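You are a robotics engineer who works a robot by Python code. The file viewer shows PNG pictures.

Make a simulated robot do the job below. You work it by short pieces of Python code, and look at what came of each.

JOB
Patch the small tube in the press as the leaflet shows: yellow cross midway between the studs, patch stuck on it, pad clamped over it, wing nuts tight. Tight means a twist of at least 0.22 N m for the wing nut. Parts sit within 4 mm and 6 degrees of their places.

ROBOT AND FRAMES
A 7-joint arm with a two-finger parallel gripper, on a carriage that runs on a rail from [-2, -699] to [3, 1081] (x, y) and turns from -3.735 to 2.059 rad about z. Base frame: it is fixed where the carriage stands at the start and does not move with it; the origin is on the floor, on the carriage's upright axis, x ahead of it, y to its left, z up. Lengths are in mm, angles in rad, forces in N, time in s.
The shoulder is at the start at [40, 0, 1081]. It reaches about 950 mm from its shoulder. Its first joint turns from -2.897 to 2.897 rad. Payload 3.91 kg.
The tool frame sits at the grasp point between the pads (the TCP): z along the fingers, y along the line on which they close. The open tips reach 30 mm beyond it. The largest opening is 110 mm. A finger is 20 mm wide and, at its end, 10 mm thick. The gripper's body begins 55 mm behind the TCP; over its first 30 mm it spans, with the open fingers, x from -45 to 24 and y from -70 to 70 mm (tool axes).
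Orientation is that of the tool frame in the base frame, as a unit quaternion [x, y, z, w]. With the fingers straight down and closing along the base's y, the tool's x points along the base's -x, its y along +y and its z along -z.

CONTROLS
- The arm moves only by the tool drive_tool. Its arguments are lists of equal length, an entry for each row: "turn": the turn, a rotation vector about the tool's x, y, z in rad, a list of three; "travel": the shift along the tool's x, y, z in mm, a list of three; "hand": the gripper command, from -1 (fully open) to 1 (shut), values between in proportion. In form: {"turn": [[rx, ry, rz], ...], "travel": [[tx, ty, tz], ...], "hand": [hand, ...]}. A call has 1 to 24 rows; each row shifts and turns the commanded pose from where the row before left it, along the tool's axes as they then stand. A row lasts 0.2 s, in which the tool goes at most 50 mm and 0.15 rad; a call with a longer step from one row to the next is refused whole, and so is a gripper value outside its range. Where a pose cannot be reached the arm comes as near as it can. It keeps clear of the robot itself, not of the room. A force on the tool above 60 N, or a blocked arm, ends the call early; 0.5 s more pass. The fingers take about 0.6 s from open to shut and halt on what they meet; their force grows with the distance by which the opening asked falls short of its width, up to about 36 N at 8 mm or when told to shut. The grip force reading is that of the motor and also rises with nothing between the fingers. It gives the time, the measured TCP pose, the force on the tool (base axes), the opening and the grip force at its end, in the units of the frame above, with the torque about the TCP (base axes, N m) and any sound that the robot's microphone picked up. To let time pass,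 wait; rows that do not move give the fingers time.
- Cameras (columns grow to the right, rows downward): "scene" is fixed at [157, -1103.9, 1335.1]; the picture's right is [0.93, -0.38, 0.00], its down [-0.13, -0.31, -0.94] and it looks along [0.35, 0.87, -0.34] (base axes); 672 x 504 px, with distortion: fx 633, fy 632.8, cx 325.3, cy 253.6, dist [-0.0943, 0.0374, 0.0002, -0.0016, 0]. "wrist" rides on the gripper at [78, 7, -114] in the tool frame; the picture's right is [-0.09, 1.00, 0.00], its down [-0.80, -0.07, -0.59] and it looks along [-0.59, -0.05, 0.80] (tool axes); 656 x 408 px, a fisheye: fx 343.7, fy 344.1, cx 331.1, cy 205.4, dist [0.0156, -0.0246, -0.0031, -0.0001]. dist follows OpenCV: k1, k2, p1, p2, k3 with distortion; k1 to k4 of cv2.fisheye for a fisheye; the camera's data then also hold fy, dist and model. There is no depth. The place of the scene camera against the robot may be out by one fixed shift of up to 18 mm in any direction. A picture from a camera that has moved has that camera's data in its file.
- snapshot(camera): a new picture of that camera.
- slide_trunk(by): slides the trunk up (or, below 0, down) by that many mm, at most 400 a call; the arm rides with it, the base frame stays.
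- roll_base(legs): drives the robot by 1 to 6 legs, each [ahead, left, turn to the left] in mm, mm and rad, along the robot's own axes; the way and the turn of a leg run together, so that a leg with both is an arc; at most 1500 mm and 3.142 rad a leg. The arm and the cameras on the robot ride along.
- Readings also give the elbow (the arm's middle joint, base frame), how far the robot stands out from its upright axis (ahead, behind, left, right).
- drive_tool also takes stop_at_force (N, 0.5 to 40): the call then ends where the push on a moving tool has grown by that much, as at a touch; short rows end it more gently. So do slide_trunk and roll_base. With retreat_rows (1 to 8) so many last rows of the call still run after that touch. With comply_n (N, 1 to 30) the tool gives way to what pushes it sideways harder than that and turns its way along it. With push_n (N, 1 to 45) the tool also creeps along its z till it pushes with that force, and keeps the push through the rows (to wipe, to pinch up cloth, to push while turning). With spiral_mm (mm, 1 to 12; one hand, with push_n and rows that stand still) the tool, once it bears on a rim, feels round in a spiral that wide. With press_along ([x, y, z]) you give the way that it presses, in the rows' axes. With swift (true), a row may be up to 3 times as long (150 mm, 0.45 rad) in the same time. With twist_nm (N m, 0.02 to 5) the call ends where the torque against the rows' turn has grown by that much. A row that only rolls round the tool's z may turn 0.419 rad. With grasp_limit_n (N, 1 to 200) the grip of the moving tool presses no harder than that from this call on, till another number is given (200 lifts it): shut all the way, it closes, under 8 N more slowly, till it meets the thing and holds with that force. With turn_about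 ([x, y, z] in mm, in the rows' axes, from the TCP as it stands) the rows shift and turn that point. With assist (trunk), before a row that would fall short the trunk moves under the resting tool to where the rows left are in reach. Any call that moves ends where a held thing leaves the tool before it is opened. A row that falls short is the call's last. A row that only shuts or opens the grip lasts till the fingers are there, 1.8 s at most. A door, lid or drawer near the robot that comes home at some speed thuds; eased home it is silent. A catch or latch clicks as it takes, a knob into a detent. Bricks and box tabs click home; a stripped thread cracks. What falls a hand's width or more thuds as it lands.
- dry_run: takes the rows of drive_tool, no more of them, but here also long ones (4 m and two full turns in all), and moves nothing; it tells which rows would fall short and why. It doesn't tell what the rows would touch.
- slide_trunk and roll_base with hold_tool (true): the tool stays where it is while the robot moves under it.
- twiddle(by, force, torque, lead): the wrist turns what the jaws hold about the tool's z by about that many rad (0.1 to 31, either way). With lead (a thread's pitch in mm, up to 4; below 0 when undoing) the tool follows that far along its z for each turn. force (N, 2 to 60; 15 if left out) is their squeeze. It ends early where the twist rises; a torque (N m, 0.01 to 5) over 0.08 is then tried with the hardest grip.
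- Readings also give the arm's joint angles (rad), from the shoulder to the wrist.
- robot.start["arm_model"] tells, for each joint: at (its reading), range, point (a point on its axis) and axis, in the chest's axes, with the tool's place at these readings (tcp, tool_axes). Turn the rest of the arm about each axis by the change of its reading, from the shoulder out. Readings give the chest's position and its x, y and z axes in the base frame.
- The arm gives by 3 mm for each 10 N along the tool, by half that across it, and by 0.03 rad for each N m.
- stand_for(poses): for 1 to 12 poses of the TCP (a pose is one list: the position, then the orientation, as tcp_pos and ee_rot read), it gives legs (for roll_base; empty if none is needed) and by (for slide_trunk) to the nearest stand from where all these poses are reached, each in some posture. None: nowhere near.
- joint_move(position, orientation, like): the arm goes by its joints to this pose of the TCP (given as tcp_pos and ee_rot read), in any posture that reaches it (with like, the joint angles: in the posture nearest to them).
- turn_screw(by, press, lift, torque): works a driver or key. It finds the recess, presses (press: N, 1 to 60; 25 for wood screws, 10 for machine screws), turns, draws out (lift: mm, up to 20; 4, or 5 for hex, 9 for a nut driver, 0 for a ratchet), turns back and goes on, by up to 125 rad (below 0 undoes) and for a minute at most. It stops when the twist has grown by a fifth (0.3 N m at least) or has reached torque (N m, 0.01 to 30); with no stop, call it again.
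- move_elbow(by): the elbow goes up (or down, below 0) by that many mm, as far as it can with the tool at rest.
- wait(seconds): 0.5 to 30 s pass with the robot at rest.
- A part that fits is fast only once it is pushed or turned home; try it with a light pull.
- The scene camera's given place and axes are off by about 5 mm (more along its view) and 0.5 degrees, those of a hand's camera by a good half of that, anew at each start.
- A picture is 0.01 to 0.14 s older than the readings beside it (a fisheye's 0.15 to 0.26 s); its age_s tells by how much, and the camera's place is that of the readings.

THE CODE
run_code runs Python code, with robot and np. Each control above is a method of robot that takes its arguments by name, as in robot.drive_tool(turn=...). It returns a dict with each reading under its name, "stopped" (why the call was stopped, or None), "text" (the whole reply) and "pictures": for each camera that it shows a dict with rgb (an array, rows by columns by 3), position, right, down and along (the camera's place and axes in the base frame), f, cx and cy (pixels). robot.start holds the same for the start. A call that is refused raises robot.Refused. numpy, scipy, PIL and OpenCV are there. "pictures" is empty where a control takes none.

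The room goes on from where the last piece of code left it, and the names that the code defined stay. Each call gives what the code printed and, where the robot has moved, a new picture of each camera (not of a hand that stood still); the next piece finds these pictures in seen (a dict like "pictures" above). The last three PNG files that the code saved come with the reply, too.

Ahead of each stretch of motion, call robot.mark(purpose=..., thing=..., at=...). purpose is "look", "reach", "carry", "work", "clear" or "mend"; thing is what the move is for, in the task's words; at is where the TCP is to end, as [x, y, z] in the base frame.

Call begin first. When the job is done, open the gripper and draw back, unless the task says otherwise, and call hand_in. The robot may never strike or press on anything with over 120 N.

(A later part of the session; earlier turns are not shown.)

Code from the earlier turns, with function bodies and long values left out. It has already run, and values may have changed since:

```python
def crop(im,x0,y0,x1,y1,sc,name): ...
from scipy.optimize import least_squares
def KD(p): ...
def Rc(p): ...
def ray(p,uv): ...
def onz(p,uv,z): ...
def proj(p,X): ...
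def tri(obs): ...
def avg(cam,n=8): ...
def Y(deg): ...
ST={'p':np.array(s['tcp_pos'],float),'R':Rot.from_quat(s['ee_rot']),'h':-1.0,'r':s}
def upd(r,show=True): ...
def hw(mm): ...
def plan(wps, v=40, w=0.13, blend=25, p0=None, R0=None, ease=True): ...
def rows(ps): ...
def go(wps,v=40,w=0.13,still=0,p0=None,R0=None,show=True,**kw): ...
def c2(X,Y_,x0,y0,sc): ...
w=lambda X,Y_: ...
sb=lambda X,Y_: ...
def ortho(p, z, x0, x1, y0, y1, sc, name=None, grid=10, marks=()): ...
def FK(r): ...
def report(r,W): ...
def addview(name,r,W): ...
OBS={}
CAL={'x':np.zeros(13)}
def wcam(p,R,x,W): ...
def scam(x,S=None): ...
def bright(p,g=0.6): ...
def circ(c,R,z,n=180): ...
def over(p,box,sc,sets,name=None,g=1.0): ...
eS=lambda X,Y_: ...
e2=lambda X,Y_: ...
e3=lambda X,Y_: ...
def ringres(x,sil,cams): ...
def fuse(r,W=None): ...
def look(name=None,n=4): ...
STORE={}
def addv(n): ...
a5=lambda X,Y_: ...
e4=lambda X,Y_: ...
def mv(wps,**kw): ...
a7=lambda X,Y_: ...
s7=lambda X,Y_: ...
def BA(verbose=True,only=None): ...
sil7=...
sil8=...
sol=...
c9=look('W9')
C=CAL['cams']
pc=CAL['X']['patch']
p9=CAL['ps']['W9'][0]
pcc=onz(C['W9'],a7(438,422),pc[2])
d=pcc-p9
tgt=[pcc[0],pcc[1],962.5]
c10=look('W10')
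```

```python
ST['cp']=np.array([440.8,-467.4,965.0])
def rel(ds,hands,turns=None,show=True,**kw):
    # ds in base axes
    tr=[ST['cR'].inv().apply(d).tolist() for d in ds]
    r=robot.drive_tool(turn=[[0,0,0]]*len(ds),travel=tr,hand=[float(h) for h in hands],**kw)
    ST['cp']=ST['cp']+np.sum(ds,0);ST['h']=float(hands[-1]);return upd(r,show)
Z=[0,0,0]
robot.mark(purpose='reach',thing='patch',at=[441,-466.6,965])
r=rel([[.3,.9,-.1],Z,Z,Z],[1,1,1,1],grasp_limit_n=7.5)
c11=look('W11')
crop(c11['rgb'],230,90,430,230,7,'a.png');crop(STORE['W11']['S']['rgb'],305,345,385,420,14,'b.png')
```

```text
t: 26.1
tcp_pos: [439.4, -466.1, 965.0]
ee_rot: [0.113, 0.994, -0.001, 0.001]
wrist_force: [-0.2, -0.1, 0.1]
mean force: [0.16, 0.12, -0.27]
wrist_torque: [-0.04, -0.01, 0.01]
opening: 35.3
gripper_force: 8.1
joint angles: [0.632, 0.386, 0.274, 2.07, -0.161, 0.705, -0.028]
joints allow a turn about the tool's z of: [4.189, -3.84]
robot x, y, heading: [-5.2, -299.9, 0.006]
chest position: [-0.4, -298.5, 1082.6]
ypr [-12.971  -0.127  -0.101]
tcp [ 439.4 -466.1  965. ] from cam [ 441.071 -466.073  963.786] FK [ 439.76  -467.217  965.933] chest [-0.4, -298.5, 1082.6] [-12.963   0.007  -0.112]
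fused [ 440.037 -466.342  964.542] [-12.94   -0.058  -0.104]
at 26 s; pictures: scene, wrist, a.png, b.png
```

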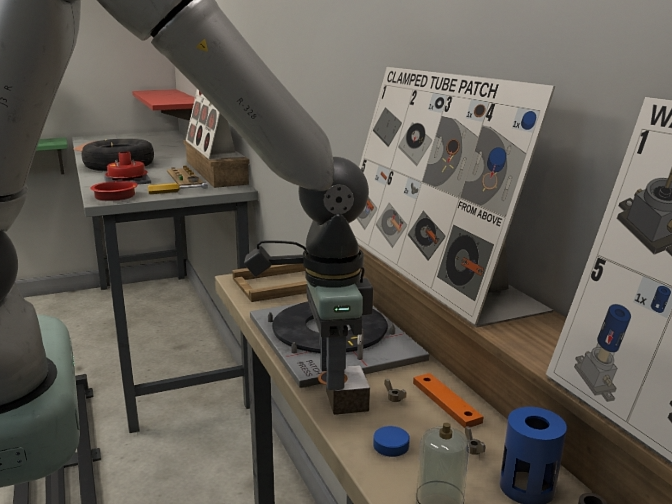

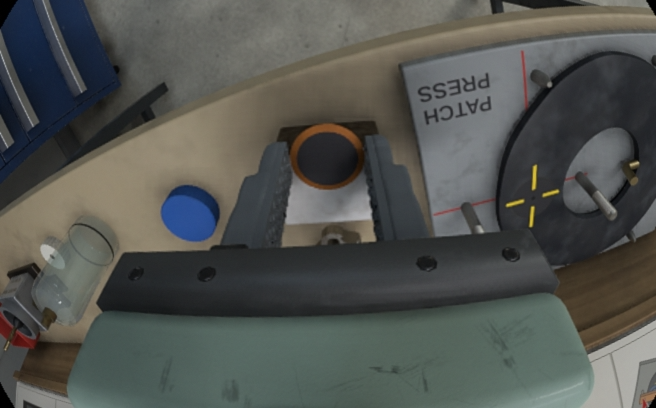

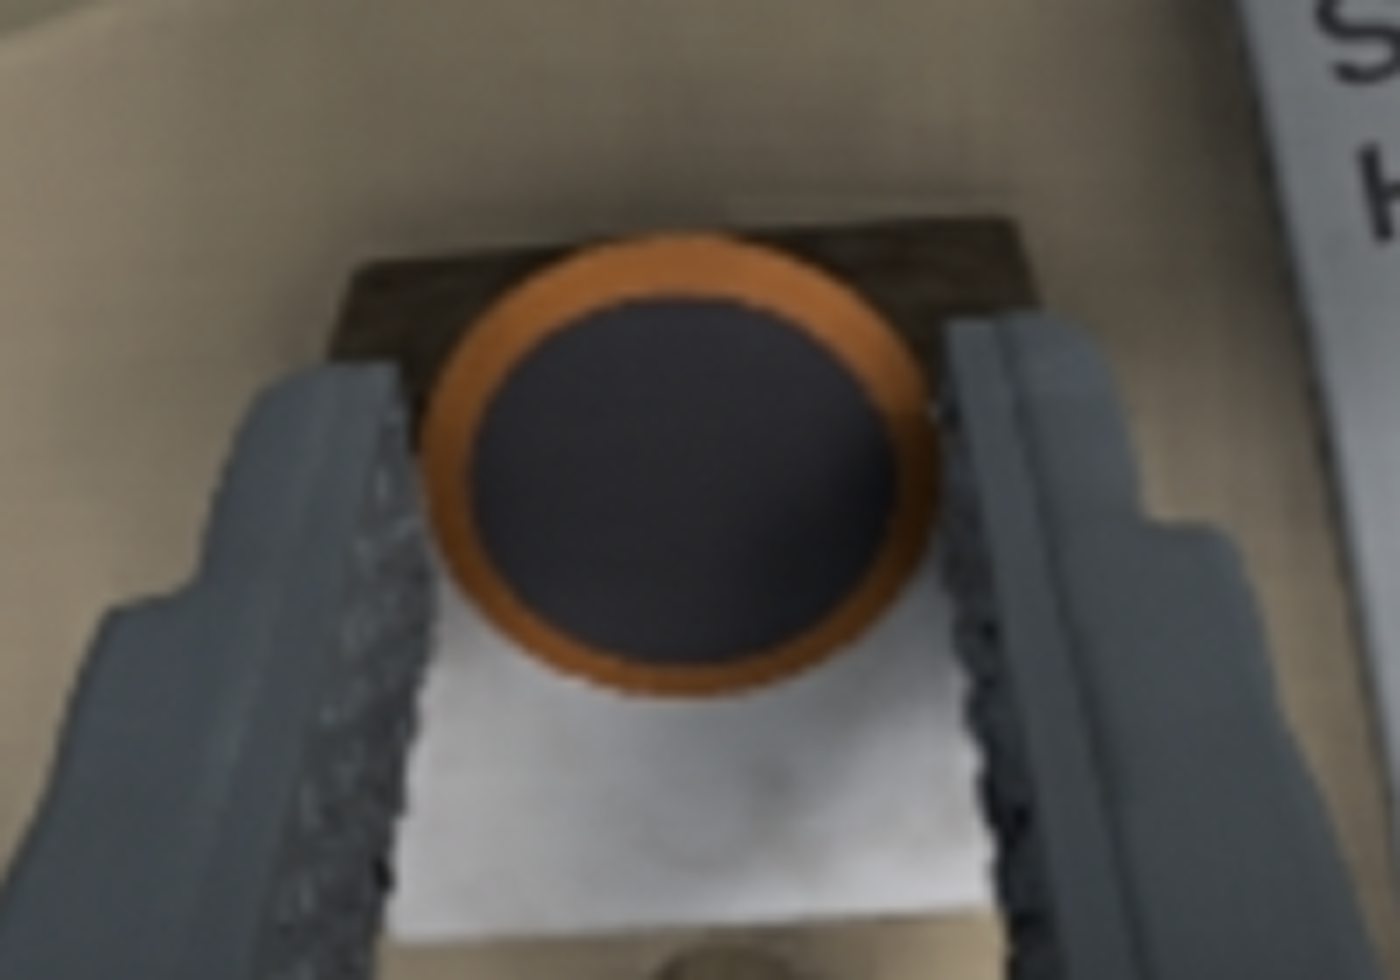

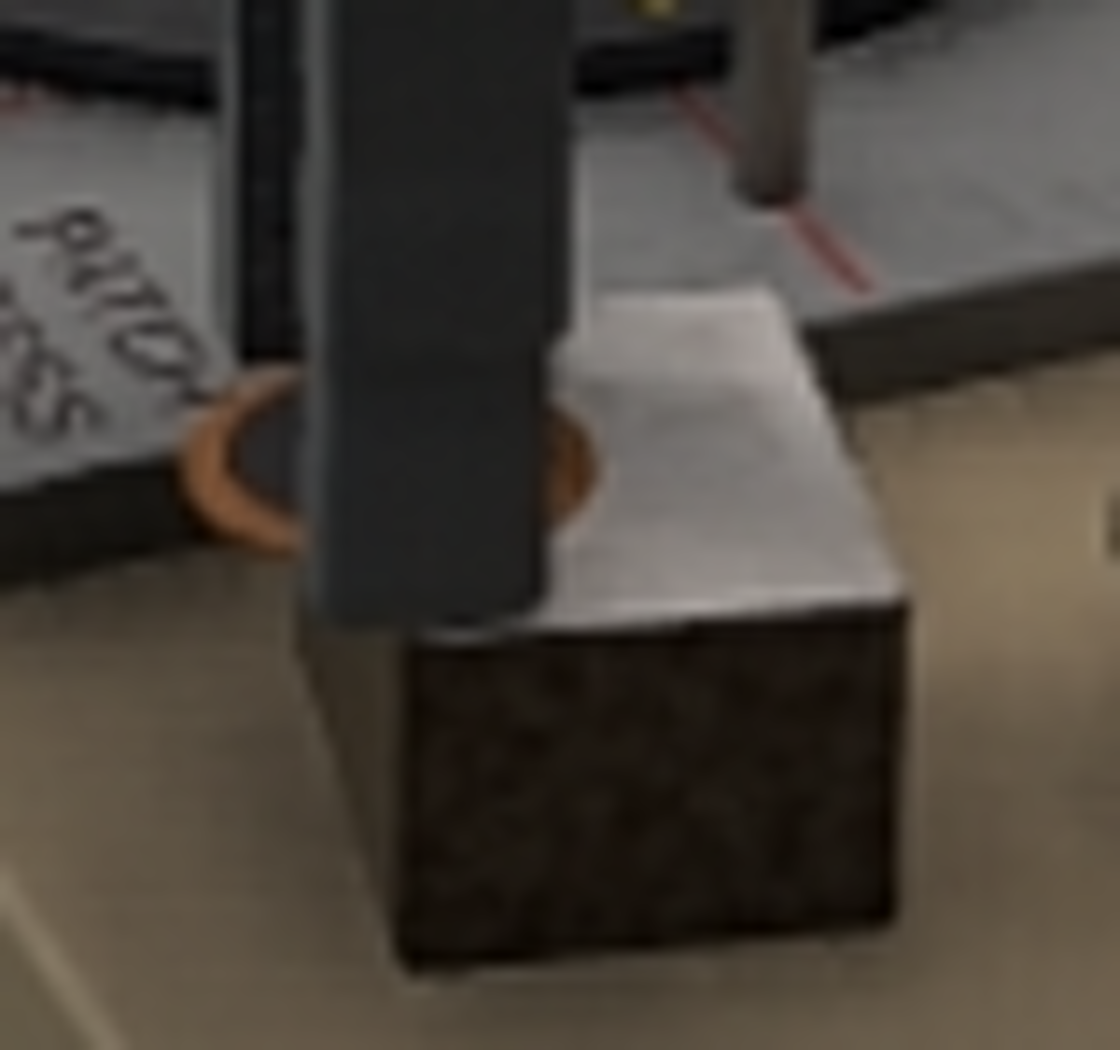

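```python
robot.mark(purpose='carry',thing='patch',at=[512,-351.4,960])
ST['cp']=np.array([440.8,-466.4,964.7])
r=mv([([441,-466,978],None,None,6)],show=False);print(r['opening'],r['wrist_force'])
if r['opening']>33:
    r=mv([([455,-440,997],Y(-17),None,25),([508,-357,997],Y(-35),None,35),([512,-351.4,985],None,None,18),([512,-351.4,960],None,None,14)])
c12=look('W12')
crop(bright(c12,.7)['rgb'],200,50,480,260,5,'a.png');crop(bright(STORE['W12']['S'],.7)['rgb'],305,290,395,370,12,'b.png')
```

```text
rows 4 err [-0.6  1.1  0.6] [-0.127 -0.101 -0.071] stopped None
35.3 [-0.4, 0.4, 0.7]
t: 29.2
tcp_pos: [511.2, -350.7, 960.2]
ee_rot: [0.301, 0.954, 0.001, 0.0]
wrist_force: [-0.3, -0.3, 0.6]
wrist_torque: [0.02, 0.02, 0.01]
opening: 35.3
gripper_force: 8.6
joint angles: [0.295, 0.473, 0.222, 1.936, -0.147, 0.749, 0.625]
joints allow a turn about the tool's z of: [3.316, -4.363]
robot x, y, heading: [-5.2, -299.8, 0.006]
chest position: [-0.5, -298.4, 1082.6]
ypr [-35.022   0.034   0.109]
rows 8 err [-0.8  0.7  0.2] [ 0.109 -0.034 -0.022] stopped None
tcp [ 511.2 -350.7  960.2] from cam [ 510.955 -350.425  959.139] FK [ 511.106 -352.418  960.656] chest [-0.5, -298.4, 1082.6] [-35.158   0.064   0.007]
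fused [ 511.063 -351.128  959.673] [-35.08   0.02   0.07]
at 29 s; pictures: scene, wrist, a.png, b.png
```

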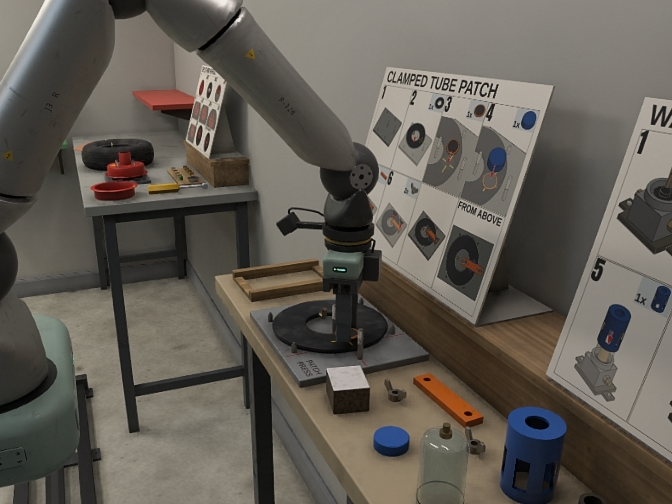

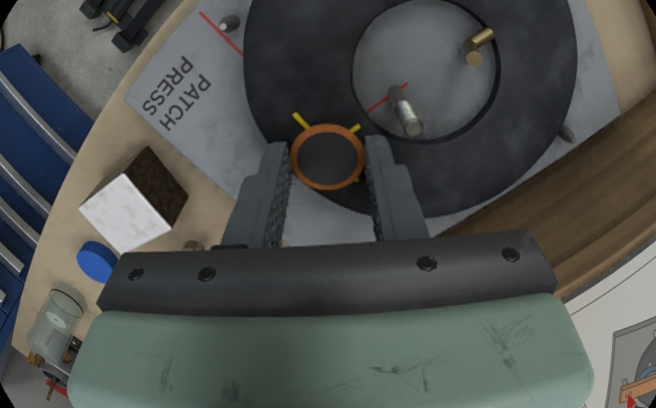

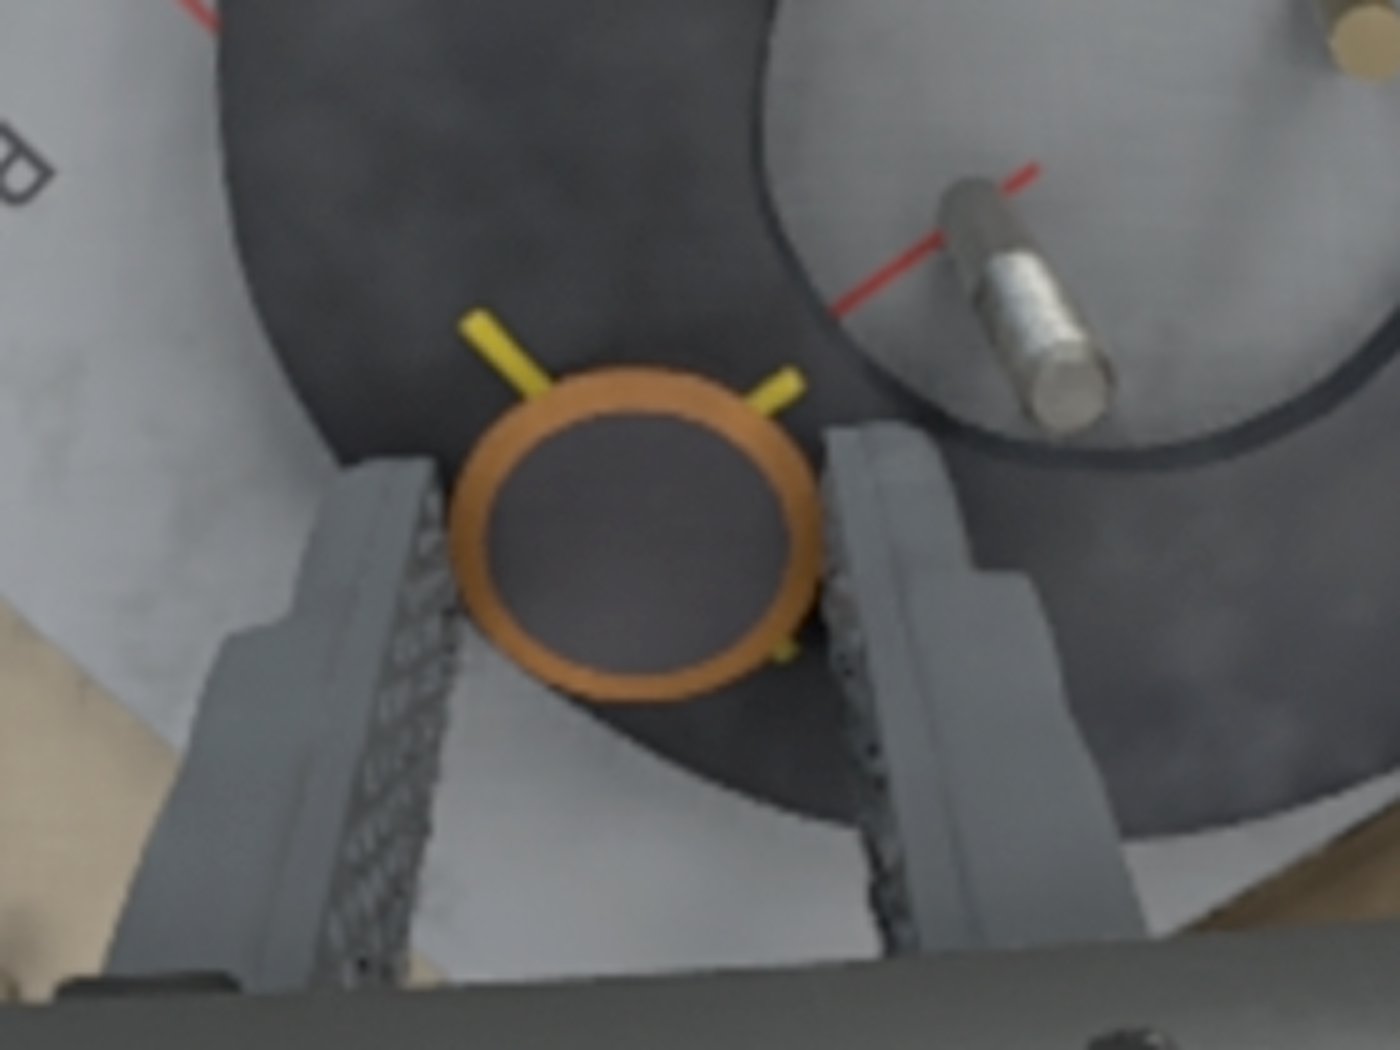

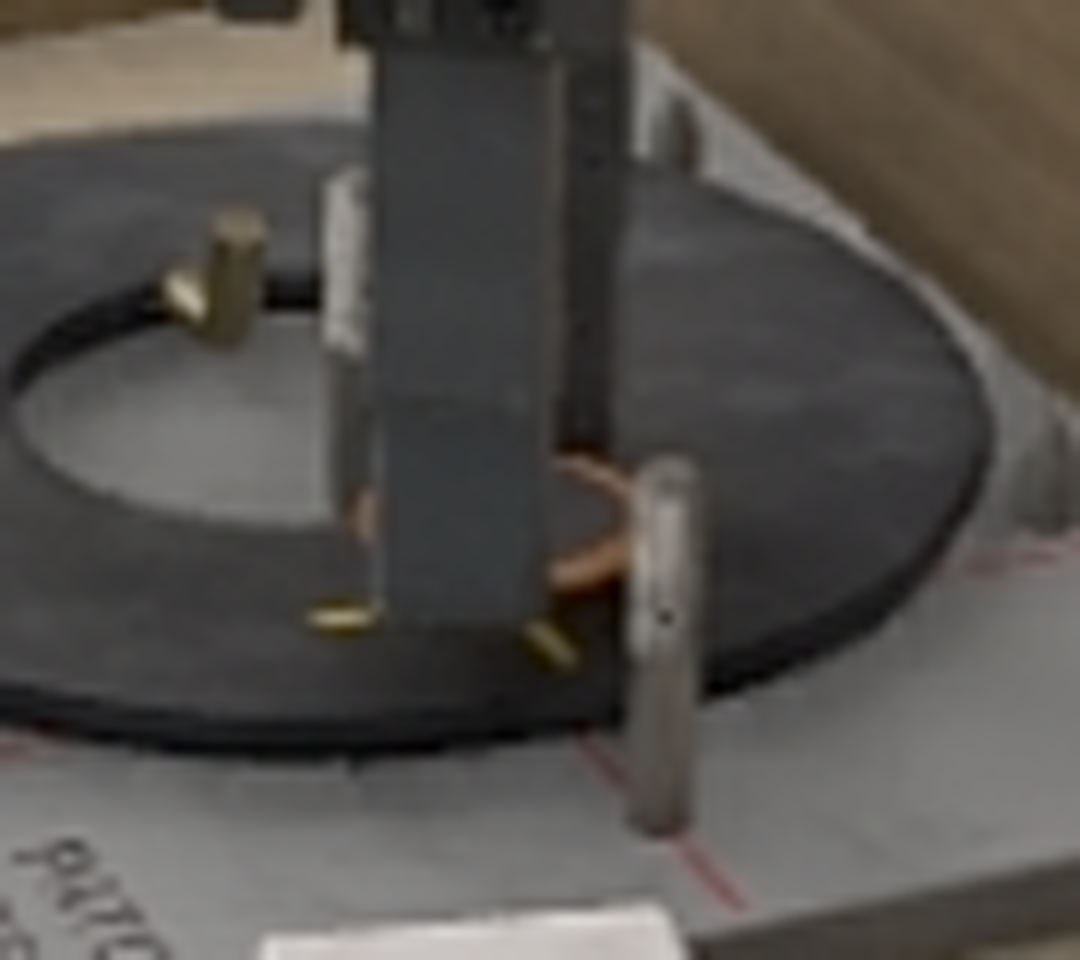

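```python
addv('W12');a12=lambda X,Y_:c2(X,Y_,200,50,5)
OBS['redend']['W12']=a12(1039,166);OBS['stud1top']['W12']=a12(1070,395);OBS['redend3']['W12']=(200,11.5);OBS['peg1']['W12']=(222.3,25.8)
OBS['ya']={'W9':a7(1034,447),'W12':a12(469,316)};OBS['yb']={'W9':a7(1109,524),'W12':a12(800,375)};OBS['yc']={'W9':a7(1029,632),'W12':a12(789,657)}
BA(only=['W12','redx','stud2top','cross2'])
C=CAL['cams'];X=CAL['X'];p12=CAL['ps']['W12'][0]
pz=p12[2]-30.6
pcc=onz(C['W12'],a12(638,543),pz);cr=np.array([(X['ya'][0]+X['yc'][0]+X['yb'][0]+X['cross2'][0])/4,(X['ya'][1]+X['yc'][1]+X['cross2'][1])/3])
print('patch',pcc,'cross',cr,'in tool',CAL['ps']['W12'][1].inv().apply(pcc-p12))
ortho(bright(C['W12'],.7),pz,480,545,-385,-320,14,'a.png',5,[(cr[0],cr[1],14.6),(cr[0],cr[1],18)]);ortho(bright(C['W12'],.7),919,480,545,-385,-320,14,'b.png',5,[(cr[0],cr[1],1)]);
```

```text
cost 81.72518205527182 167 cal [ 0.575  1.537 -0.79 ] [-0.192  0.137 -0.316] [16.077 11.803 -1.706] [0.296 0.387 0.14 ] [0.13  1.092 0.889] sd [0.391 0.297 1.496] [0.111 0.093 0.088] [0.135 1.524 0.175]
W1 [ 469.652 -509.098 1050.167] [-1.061 -0.038 -0.028]
W2 [ 490.248 -321.466 1029.   ] [-0.09 -0.69  0.29]
W3 [ 519.355 -190.106  990.663] [-1.148 -0.556  0.024]
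W4 [ 521.167 -187.729  944.402] [ 0.007  0.29  -0.239]
W7 [ 452.884 -288.408  964.022] [-0.081  0.129  0.359]
W8 [ 451.578 -290.83   942.059] [ 0.394  0.368 -0.488]
W9 [ 443.354 -466.385  978.713] [0.741 0.174 0.256]
W12 [ 511.684 -351.077  959.468] [ 0.621  0.05  -0.205]
redx [ 512.6 -352.   909.6] [0.4 0.4 1.6] {'W1': [-0.3, -0.7], 'W2': [0.3, 0.3], 'S': [-0.2, 0.1], 'W3': [-0.8, 0.1], 'W4': [0.5, -0.0]}
stud1top [ 512.6 -307.9  954.2] [0.3 0.3 1.5] {'W1': [0.1, 0.3], 'W2': [-0.2, -0.2], 'S': [0.3, 0.2], 'W3': [0.1, -0.0], 'W4': [-0.2, -0.2], 'W7': [0.4, -0.0], 'W9': [0.0, 1.3], 'W12': [-0.1, -0.7]}
stud2top [ 512.6 -395.1  954. ] [0.5 0.4 1.6] {'W1': [-0.0, 0.6], 'W2': [-0.0, -0.4], 'S': [-0.1, 0.0]}
peg1 [ 434.4 -344.5  924.5] [0.3 0.3 1.6] {'W1': [0.5, 0.1], 'W2': [0.0, -0.1], 'S': [-0.5, 0.2], 'W4': [-0.2, -0.2], 'W9': [-0.3, -0.0], 'W12': [0.3, 0.3]}
redend [ 512.6 -300.   909.6] [0.3 0.3 1.6] {'W2': [0.2, -0.3], 'W3': [-0.1, -0.2], 'W4': [0.3, 0.1], 'W7': [-0.2, 0.1], 'W8': [0.2, 0.1], 'W9': [-0.4, 0.1], 'W12': [0.1, -0.0]}
redend3 [ 419.  -351.7  909.5] [0.3 0.3 1.6] {'W4': [0.2, 0.3], 'W2': [0.4, -0.1], 'W1': [-0.4, -0.8], 'W7': [0.3, 0.2], 'W9': [0.2, 0.0], 'W12': [-0.0, -0.0]}
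cross2 [ 512.1 -351.4  919.1] [0.9 0.7 1.8] {'W9': [0.0, 0.1], 'S': [-0.1, 0.1]}
ya [ 487.  -351.2  918.9] [0.4 0.3 1.6] {'W9': [0.0, -0.1], 'W12': [0.0, 0.1]}
yb [ 512.3 -330.7  919. ] [0.4 0.3 1.6] {'W9': [0.0, -0.2], 'W12': [0.0, 0.1]}
yc [ 537.5 -351.5  919.1] [0.5 0.4 1.7] {'W9': [0.0, -0.4], 'W12': [0.0, 0.3]}
[[-0.1 -0.6  0.5  0.2 -0.   0.1  0.5 -0.   0.   0.3 -1. ]
 [ 0.2 -0.1  0.4  0.8  0.   0.1  0.5 -0.6 -0.4 -0.2 -0.3]]
[[ 0.1  0.9  0.5  0.8  0.4]
 [ 0.1  0.1  0.2 -0.3 -0.3]]
patch [ 512.383 -351.323  928.868] cross [ 512.201 -351.351] in tool [-0.713  0.163 30.6  ]
at 29 s; pictures: a.png, b.png
```

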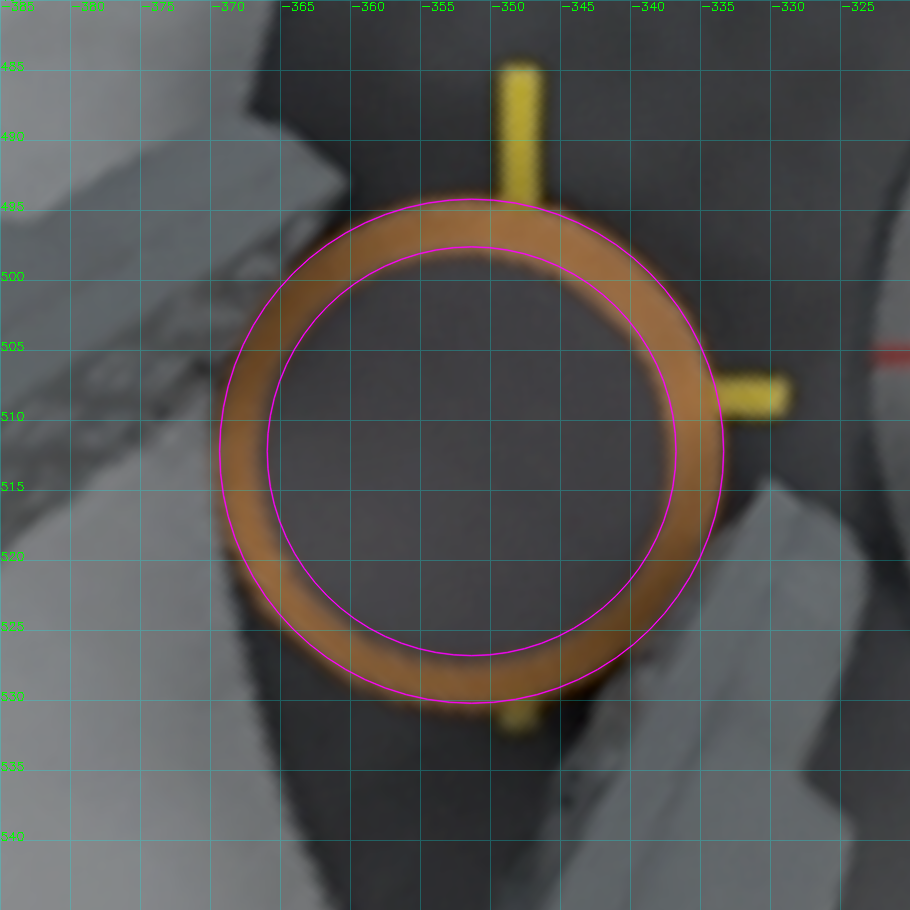

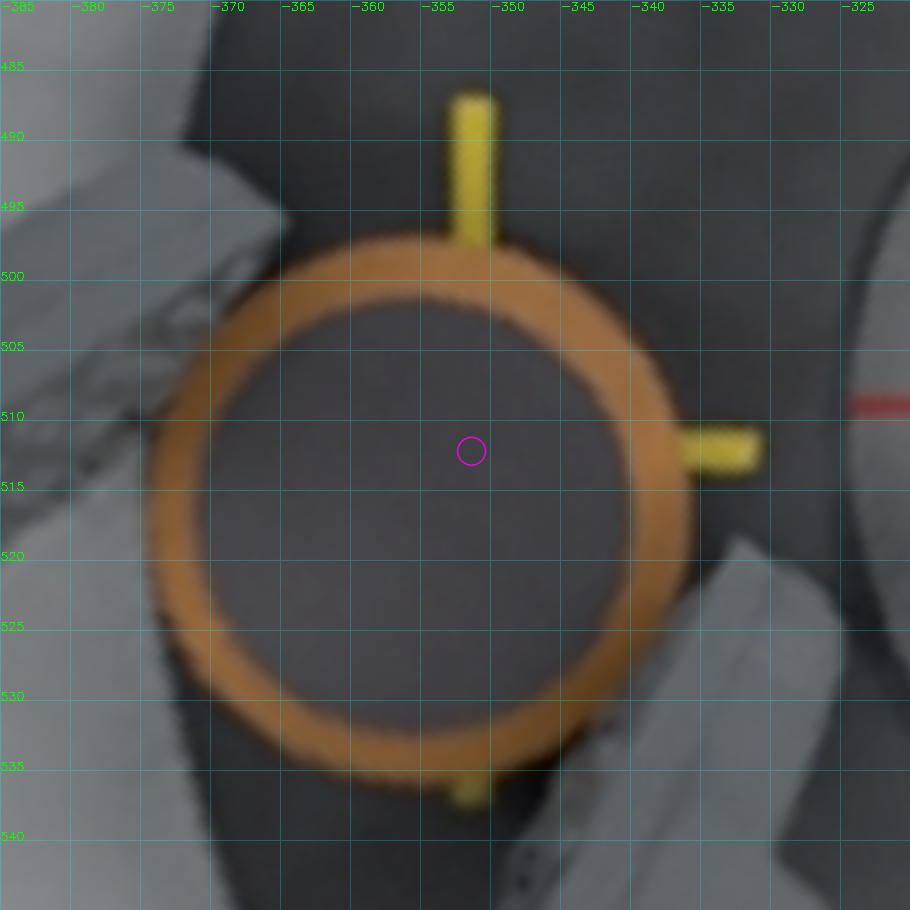

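```python
ST['cp']=p12.copy()
robot.mark(purpose='carry',thing='patch',at=[511.7,-351.1,951])
r=mv([([511.7,-351.1,949.5],None,None,2.5)],stop_at_force=4)
c13=look('W13')
crop(bright(c13,.7)['rgb'],200,50,480,260,5,'a.png');ortho(bright(c13,.7),920.5,480,545,-385,-320,14,'b.png',5);
```

```text
t: 30.4
tcp_pos: [510.5, -351.0, 950.3]
ee_rot: [0.301, 0.954, 0.001, 0.0]
wrist_force: [0.4, 0.3, 1.0]
wrist_torque: [-0.01, -0.01, -0.01]
opening: 35.3
gripper_force: 8.5
joint angles: [0.291, 0.489, 0.218, 1.941, -0.15, 0.728, 0.628]
joints allow a turn about the tool's z of: [3.316, -4.363]
robot x, y, heading: [-5.2, -299.9, 0.006]
chest position: [-1.3, -298.1, 1080.8]
ypr [-35.022   0.034   0.109]
rows 5 err [-1.2  0.1  0.8] [ 0.109 -0.034 -0.022] stopped None
tcp [ 510.5 -351.   950.3] from cam [ 509.855 -350.425  949.839] FK [ 510.428 -351.55   949.886] chest [-1.3, -298.1, 1080.8] [-35.15    0.106   0.088]
fused [ 510.236 -350.926  949.677] [-35.053   0.034   0.065]
at 30 s; pictures: scene, wrist, a.png, b.png
```

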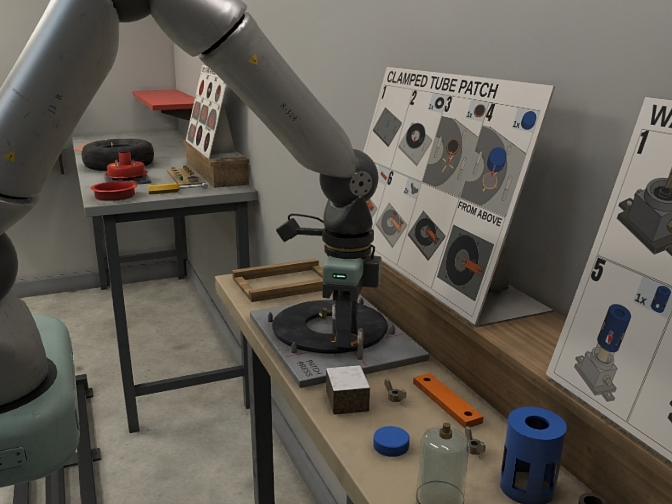

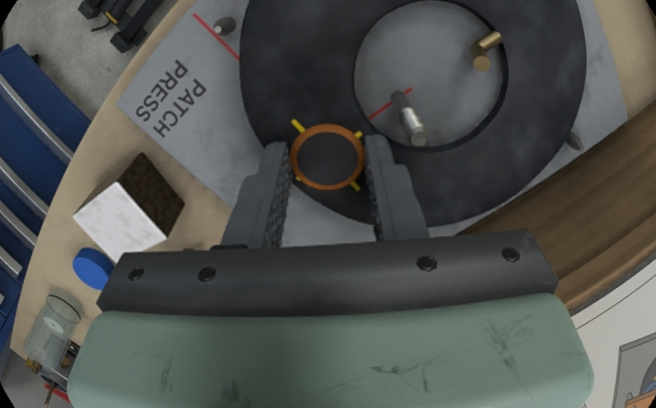

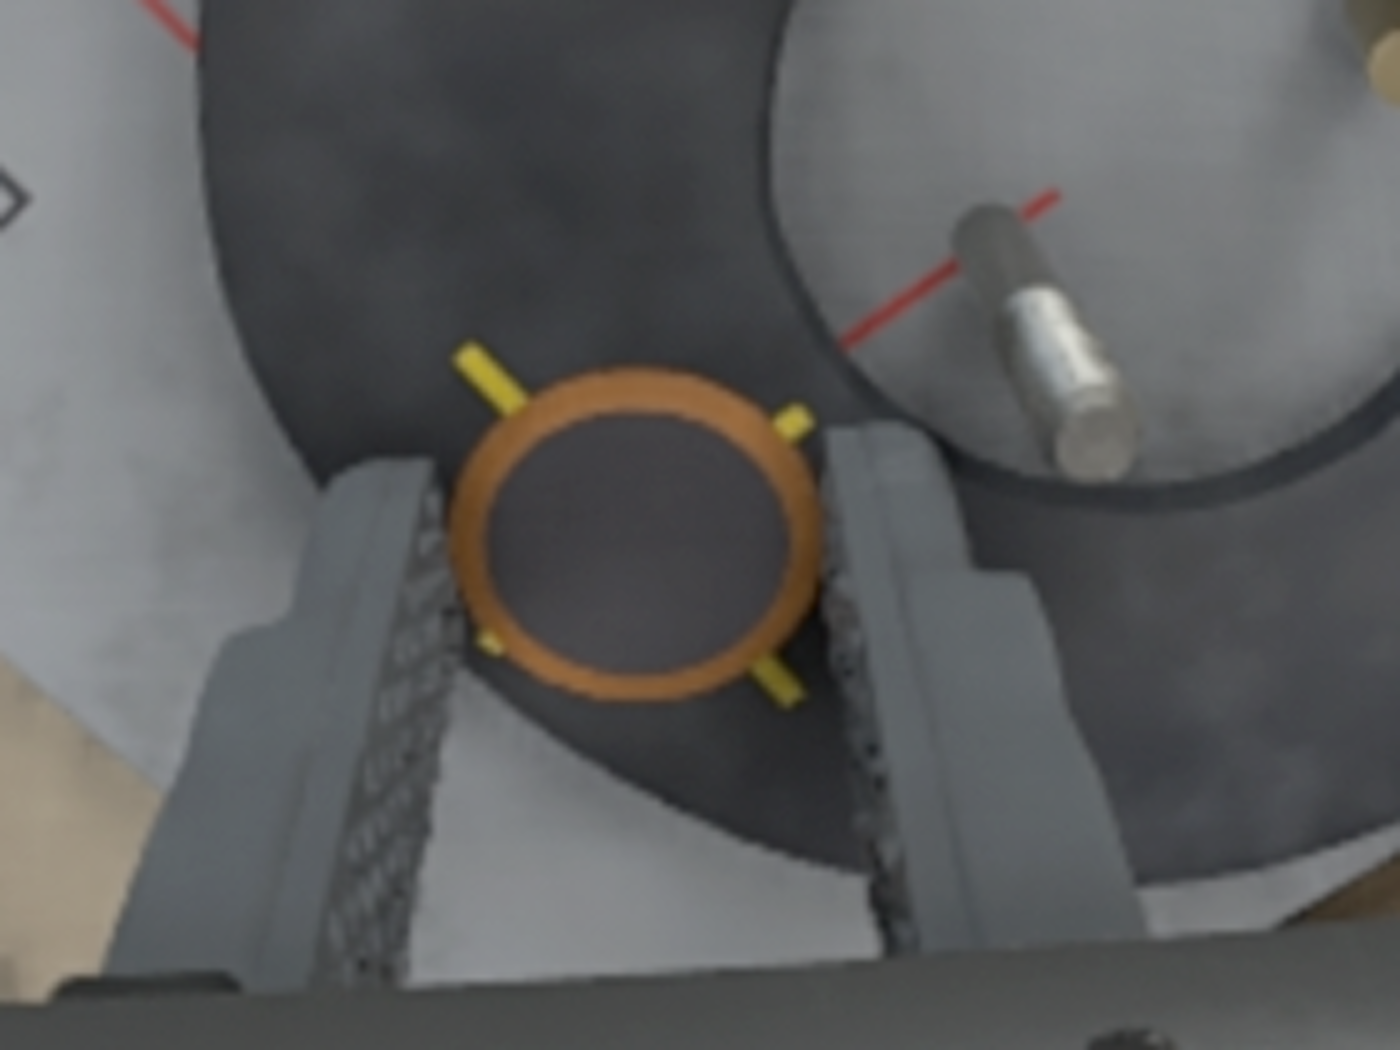

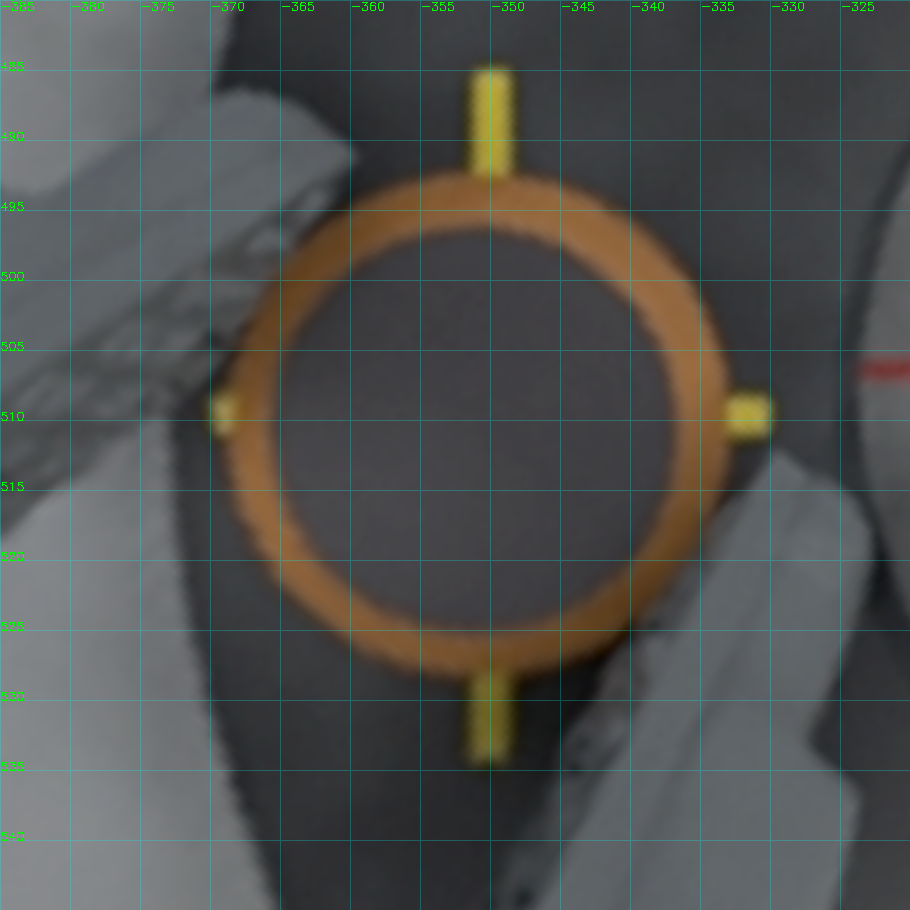

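```python
robot.mark(purpose='work',thing='patch',at=[511.7,-351.1,949])
r=rel([[0,0,-1],[0,0,-1],[0,0,-1]],[1,1,1],stop_at_force=5)
zt=fuse(r)[0][2];ST['cp'][2]=zt;print('touch',zt)
r=rel([[0,0,.4],[0,0,3],[0,0,4],Z,Z],[hw(42),hw(42),hw(42),1,1],show=False)
print(r['opening'],r['tcp_pos'],r['wrist_force'])
c14=look('W14')
crop(bright(c14,.7)['rgb'],200,50,480,260,5,'a.png');ortho(bright(c14,.7),920.5,480,545,-385,-320,14,'b.png',5);
```

```text
t: 31.6
tcp_pos: [510.4, -351.0, 950.3]
ee_rot: [0.301, 0.954, 0.001, 0.0]
wrist_force: [-1.2, -0.8, -0.7]
wrist_torque: [-0.01, -0.02, 0.03]
opening: 35.3
gripper_force: 8.2
joint angles: [0.291, 0.487, 0.216, 1.941, -0.15, 0.728, 0.627]
joints allow a turn about the tool's z of: [3.316, -4.363]
robot x, y, heading: [-5.2, -299.9, 0.006]
chest position: [-1.3, -298.1, 1080.7]
stopped in row 3: the force on the tool changed by as much as was asked; the commanded pose now lies on the row's line, as far along as the tool got
ypr [-35.022   0.034   0.109]
touch 949.9422689209523
0.4 [510.6, -351.6, 959.4] [0.2, -0.1, 0.1]
tcp [ 510.6 -351.6  959.4] from cam [ 511.555 -350.125  957.739] FK [ 510.254 -351.868  958.409] chest [-1.3, -298.2, 1080.7] [-35.109   0.05    0.059]
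fused [ 510.772 -351.118  958.176] [-35.073   0.052   0.093]
at 36 s; pictures: scene, wrist, a.png, b.png
```

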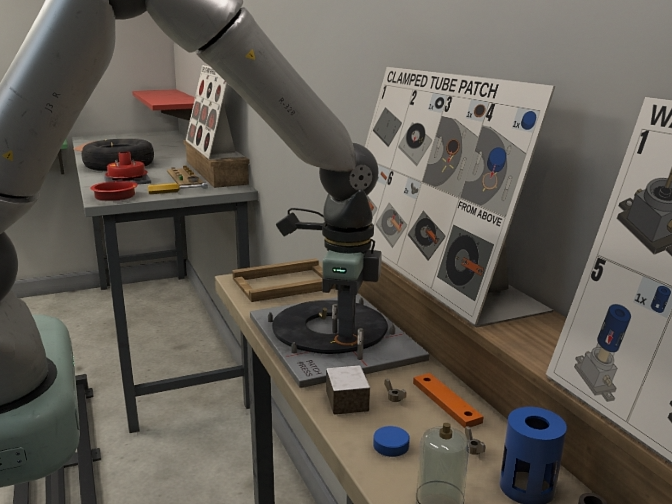

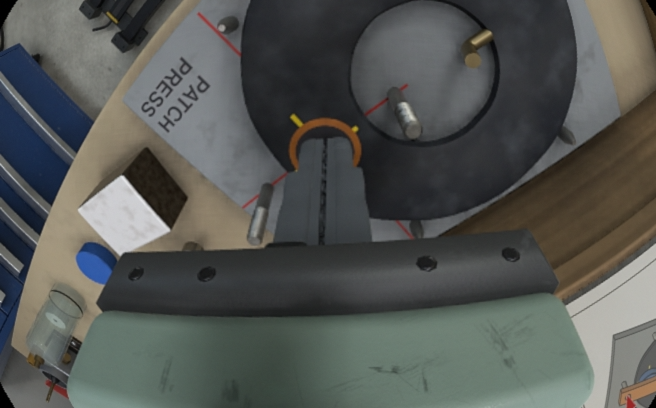

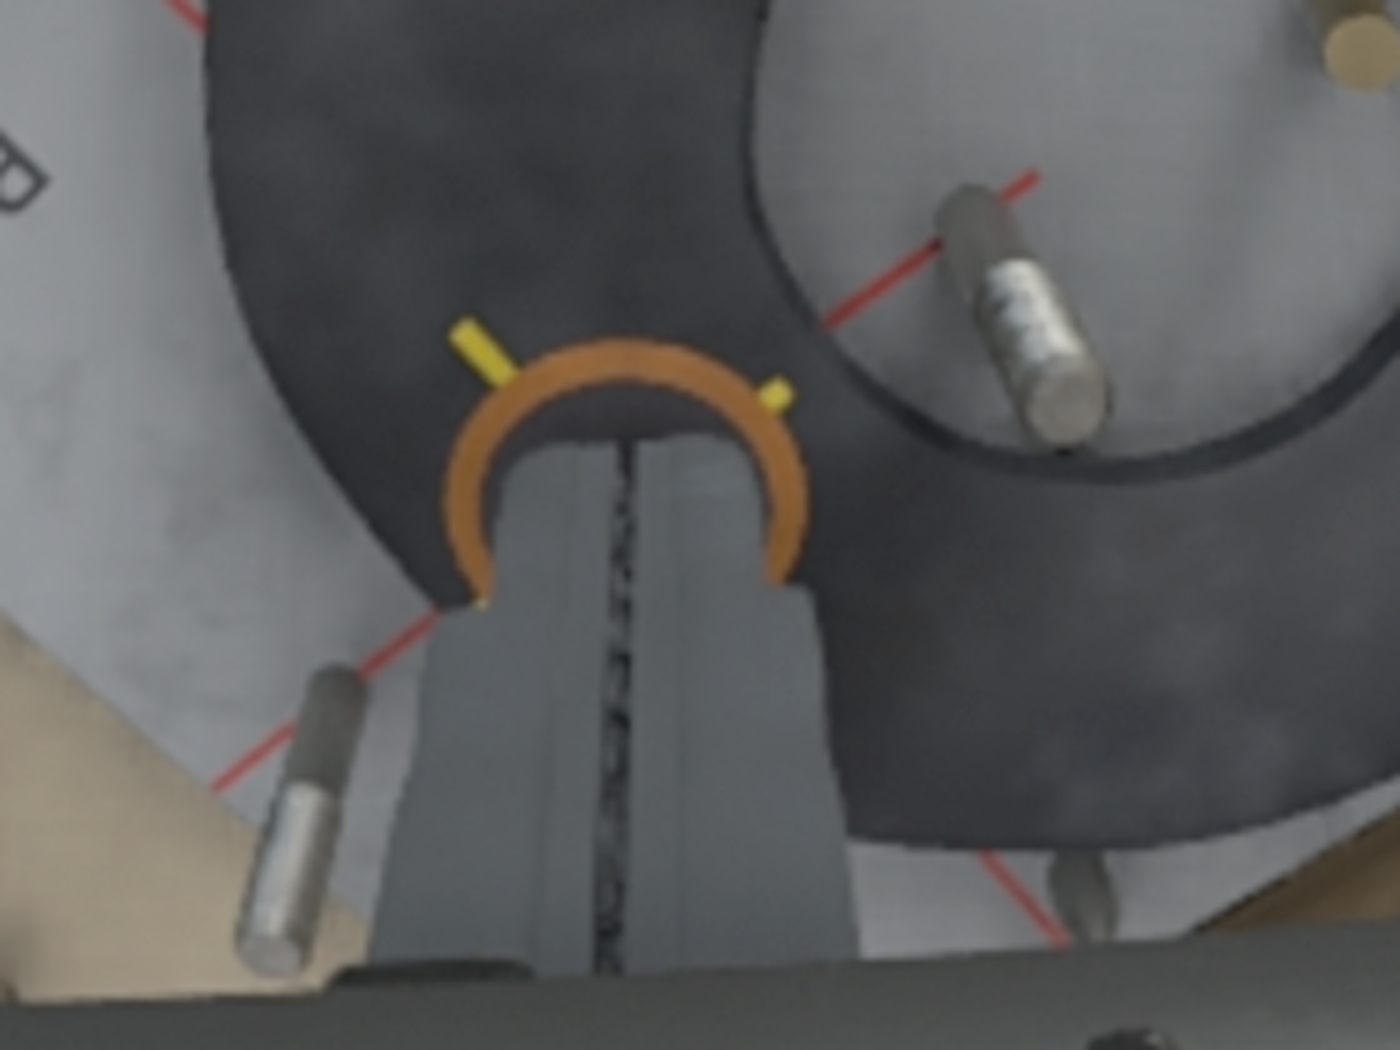

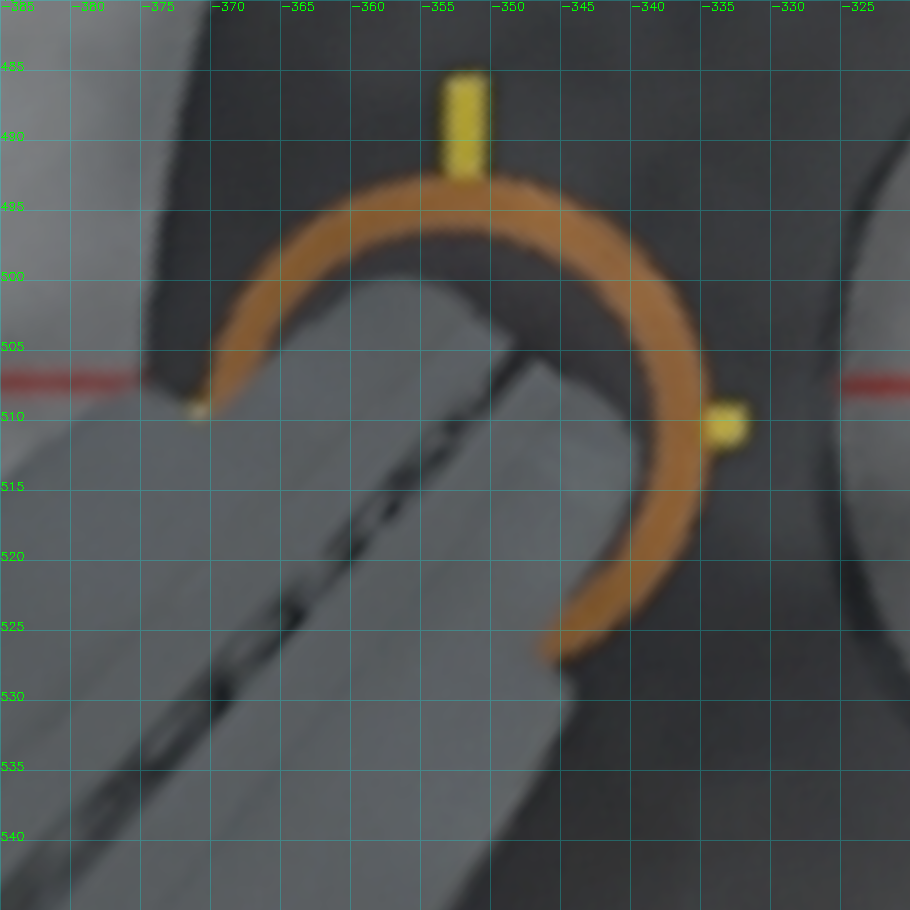

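```python
robot.mark(purpose='work',thing='patch',at=[511.7,-351.8,953])
ST['cp']=np.array([511.4,-351.1,958.0])
r=rel([[.4,-.8,-3],[0,0,-2.5],[0,0,-2.5],[0,0,-2],[0,0,-1.5]]+[Z]*10,[1]*15)
print(fuse(r)[0])
ortho(C['W1'],911,410,600,-660,-470,7,'a.png',10);ortho(C['W2'],911,410,600,-660,-470,7,'b.png',10);ortho(C['S'],911,410,600,-660,-470,7,'c.png',10);
```

```text
t: 38.7
tcp_pos: [511.1, -352.6, 952.7]
ee_rot: [0.301, 0.954, 0.001, 0.001]
wrist_force: [-1.6, 0.4, 11.7]
mean force: [-1.48, 0.18, 12.13]
wrist_torque: [-0.03, 0.04, 0.04]
opening: 0.4
gripper_force: 0.4
joint angles: [0.29, 0.489, 0.215, 1.937, -0.148, 0.731, 0.625]
joints allow a turn about the tool's z of: [3.316, -4.363]
robot x, y, heading: [-5.2, -299.9, 0.006]
chest position: [-0.5, -298.3, 1081.7]
ypr [-35.022  -0.075   0.144]
[ 511.666 -352.651  951.872]
at 39 s; pictures: scene, wrist, a.png, b.png, c.png
```

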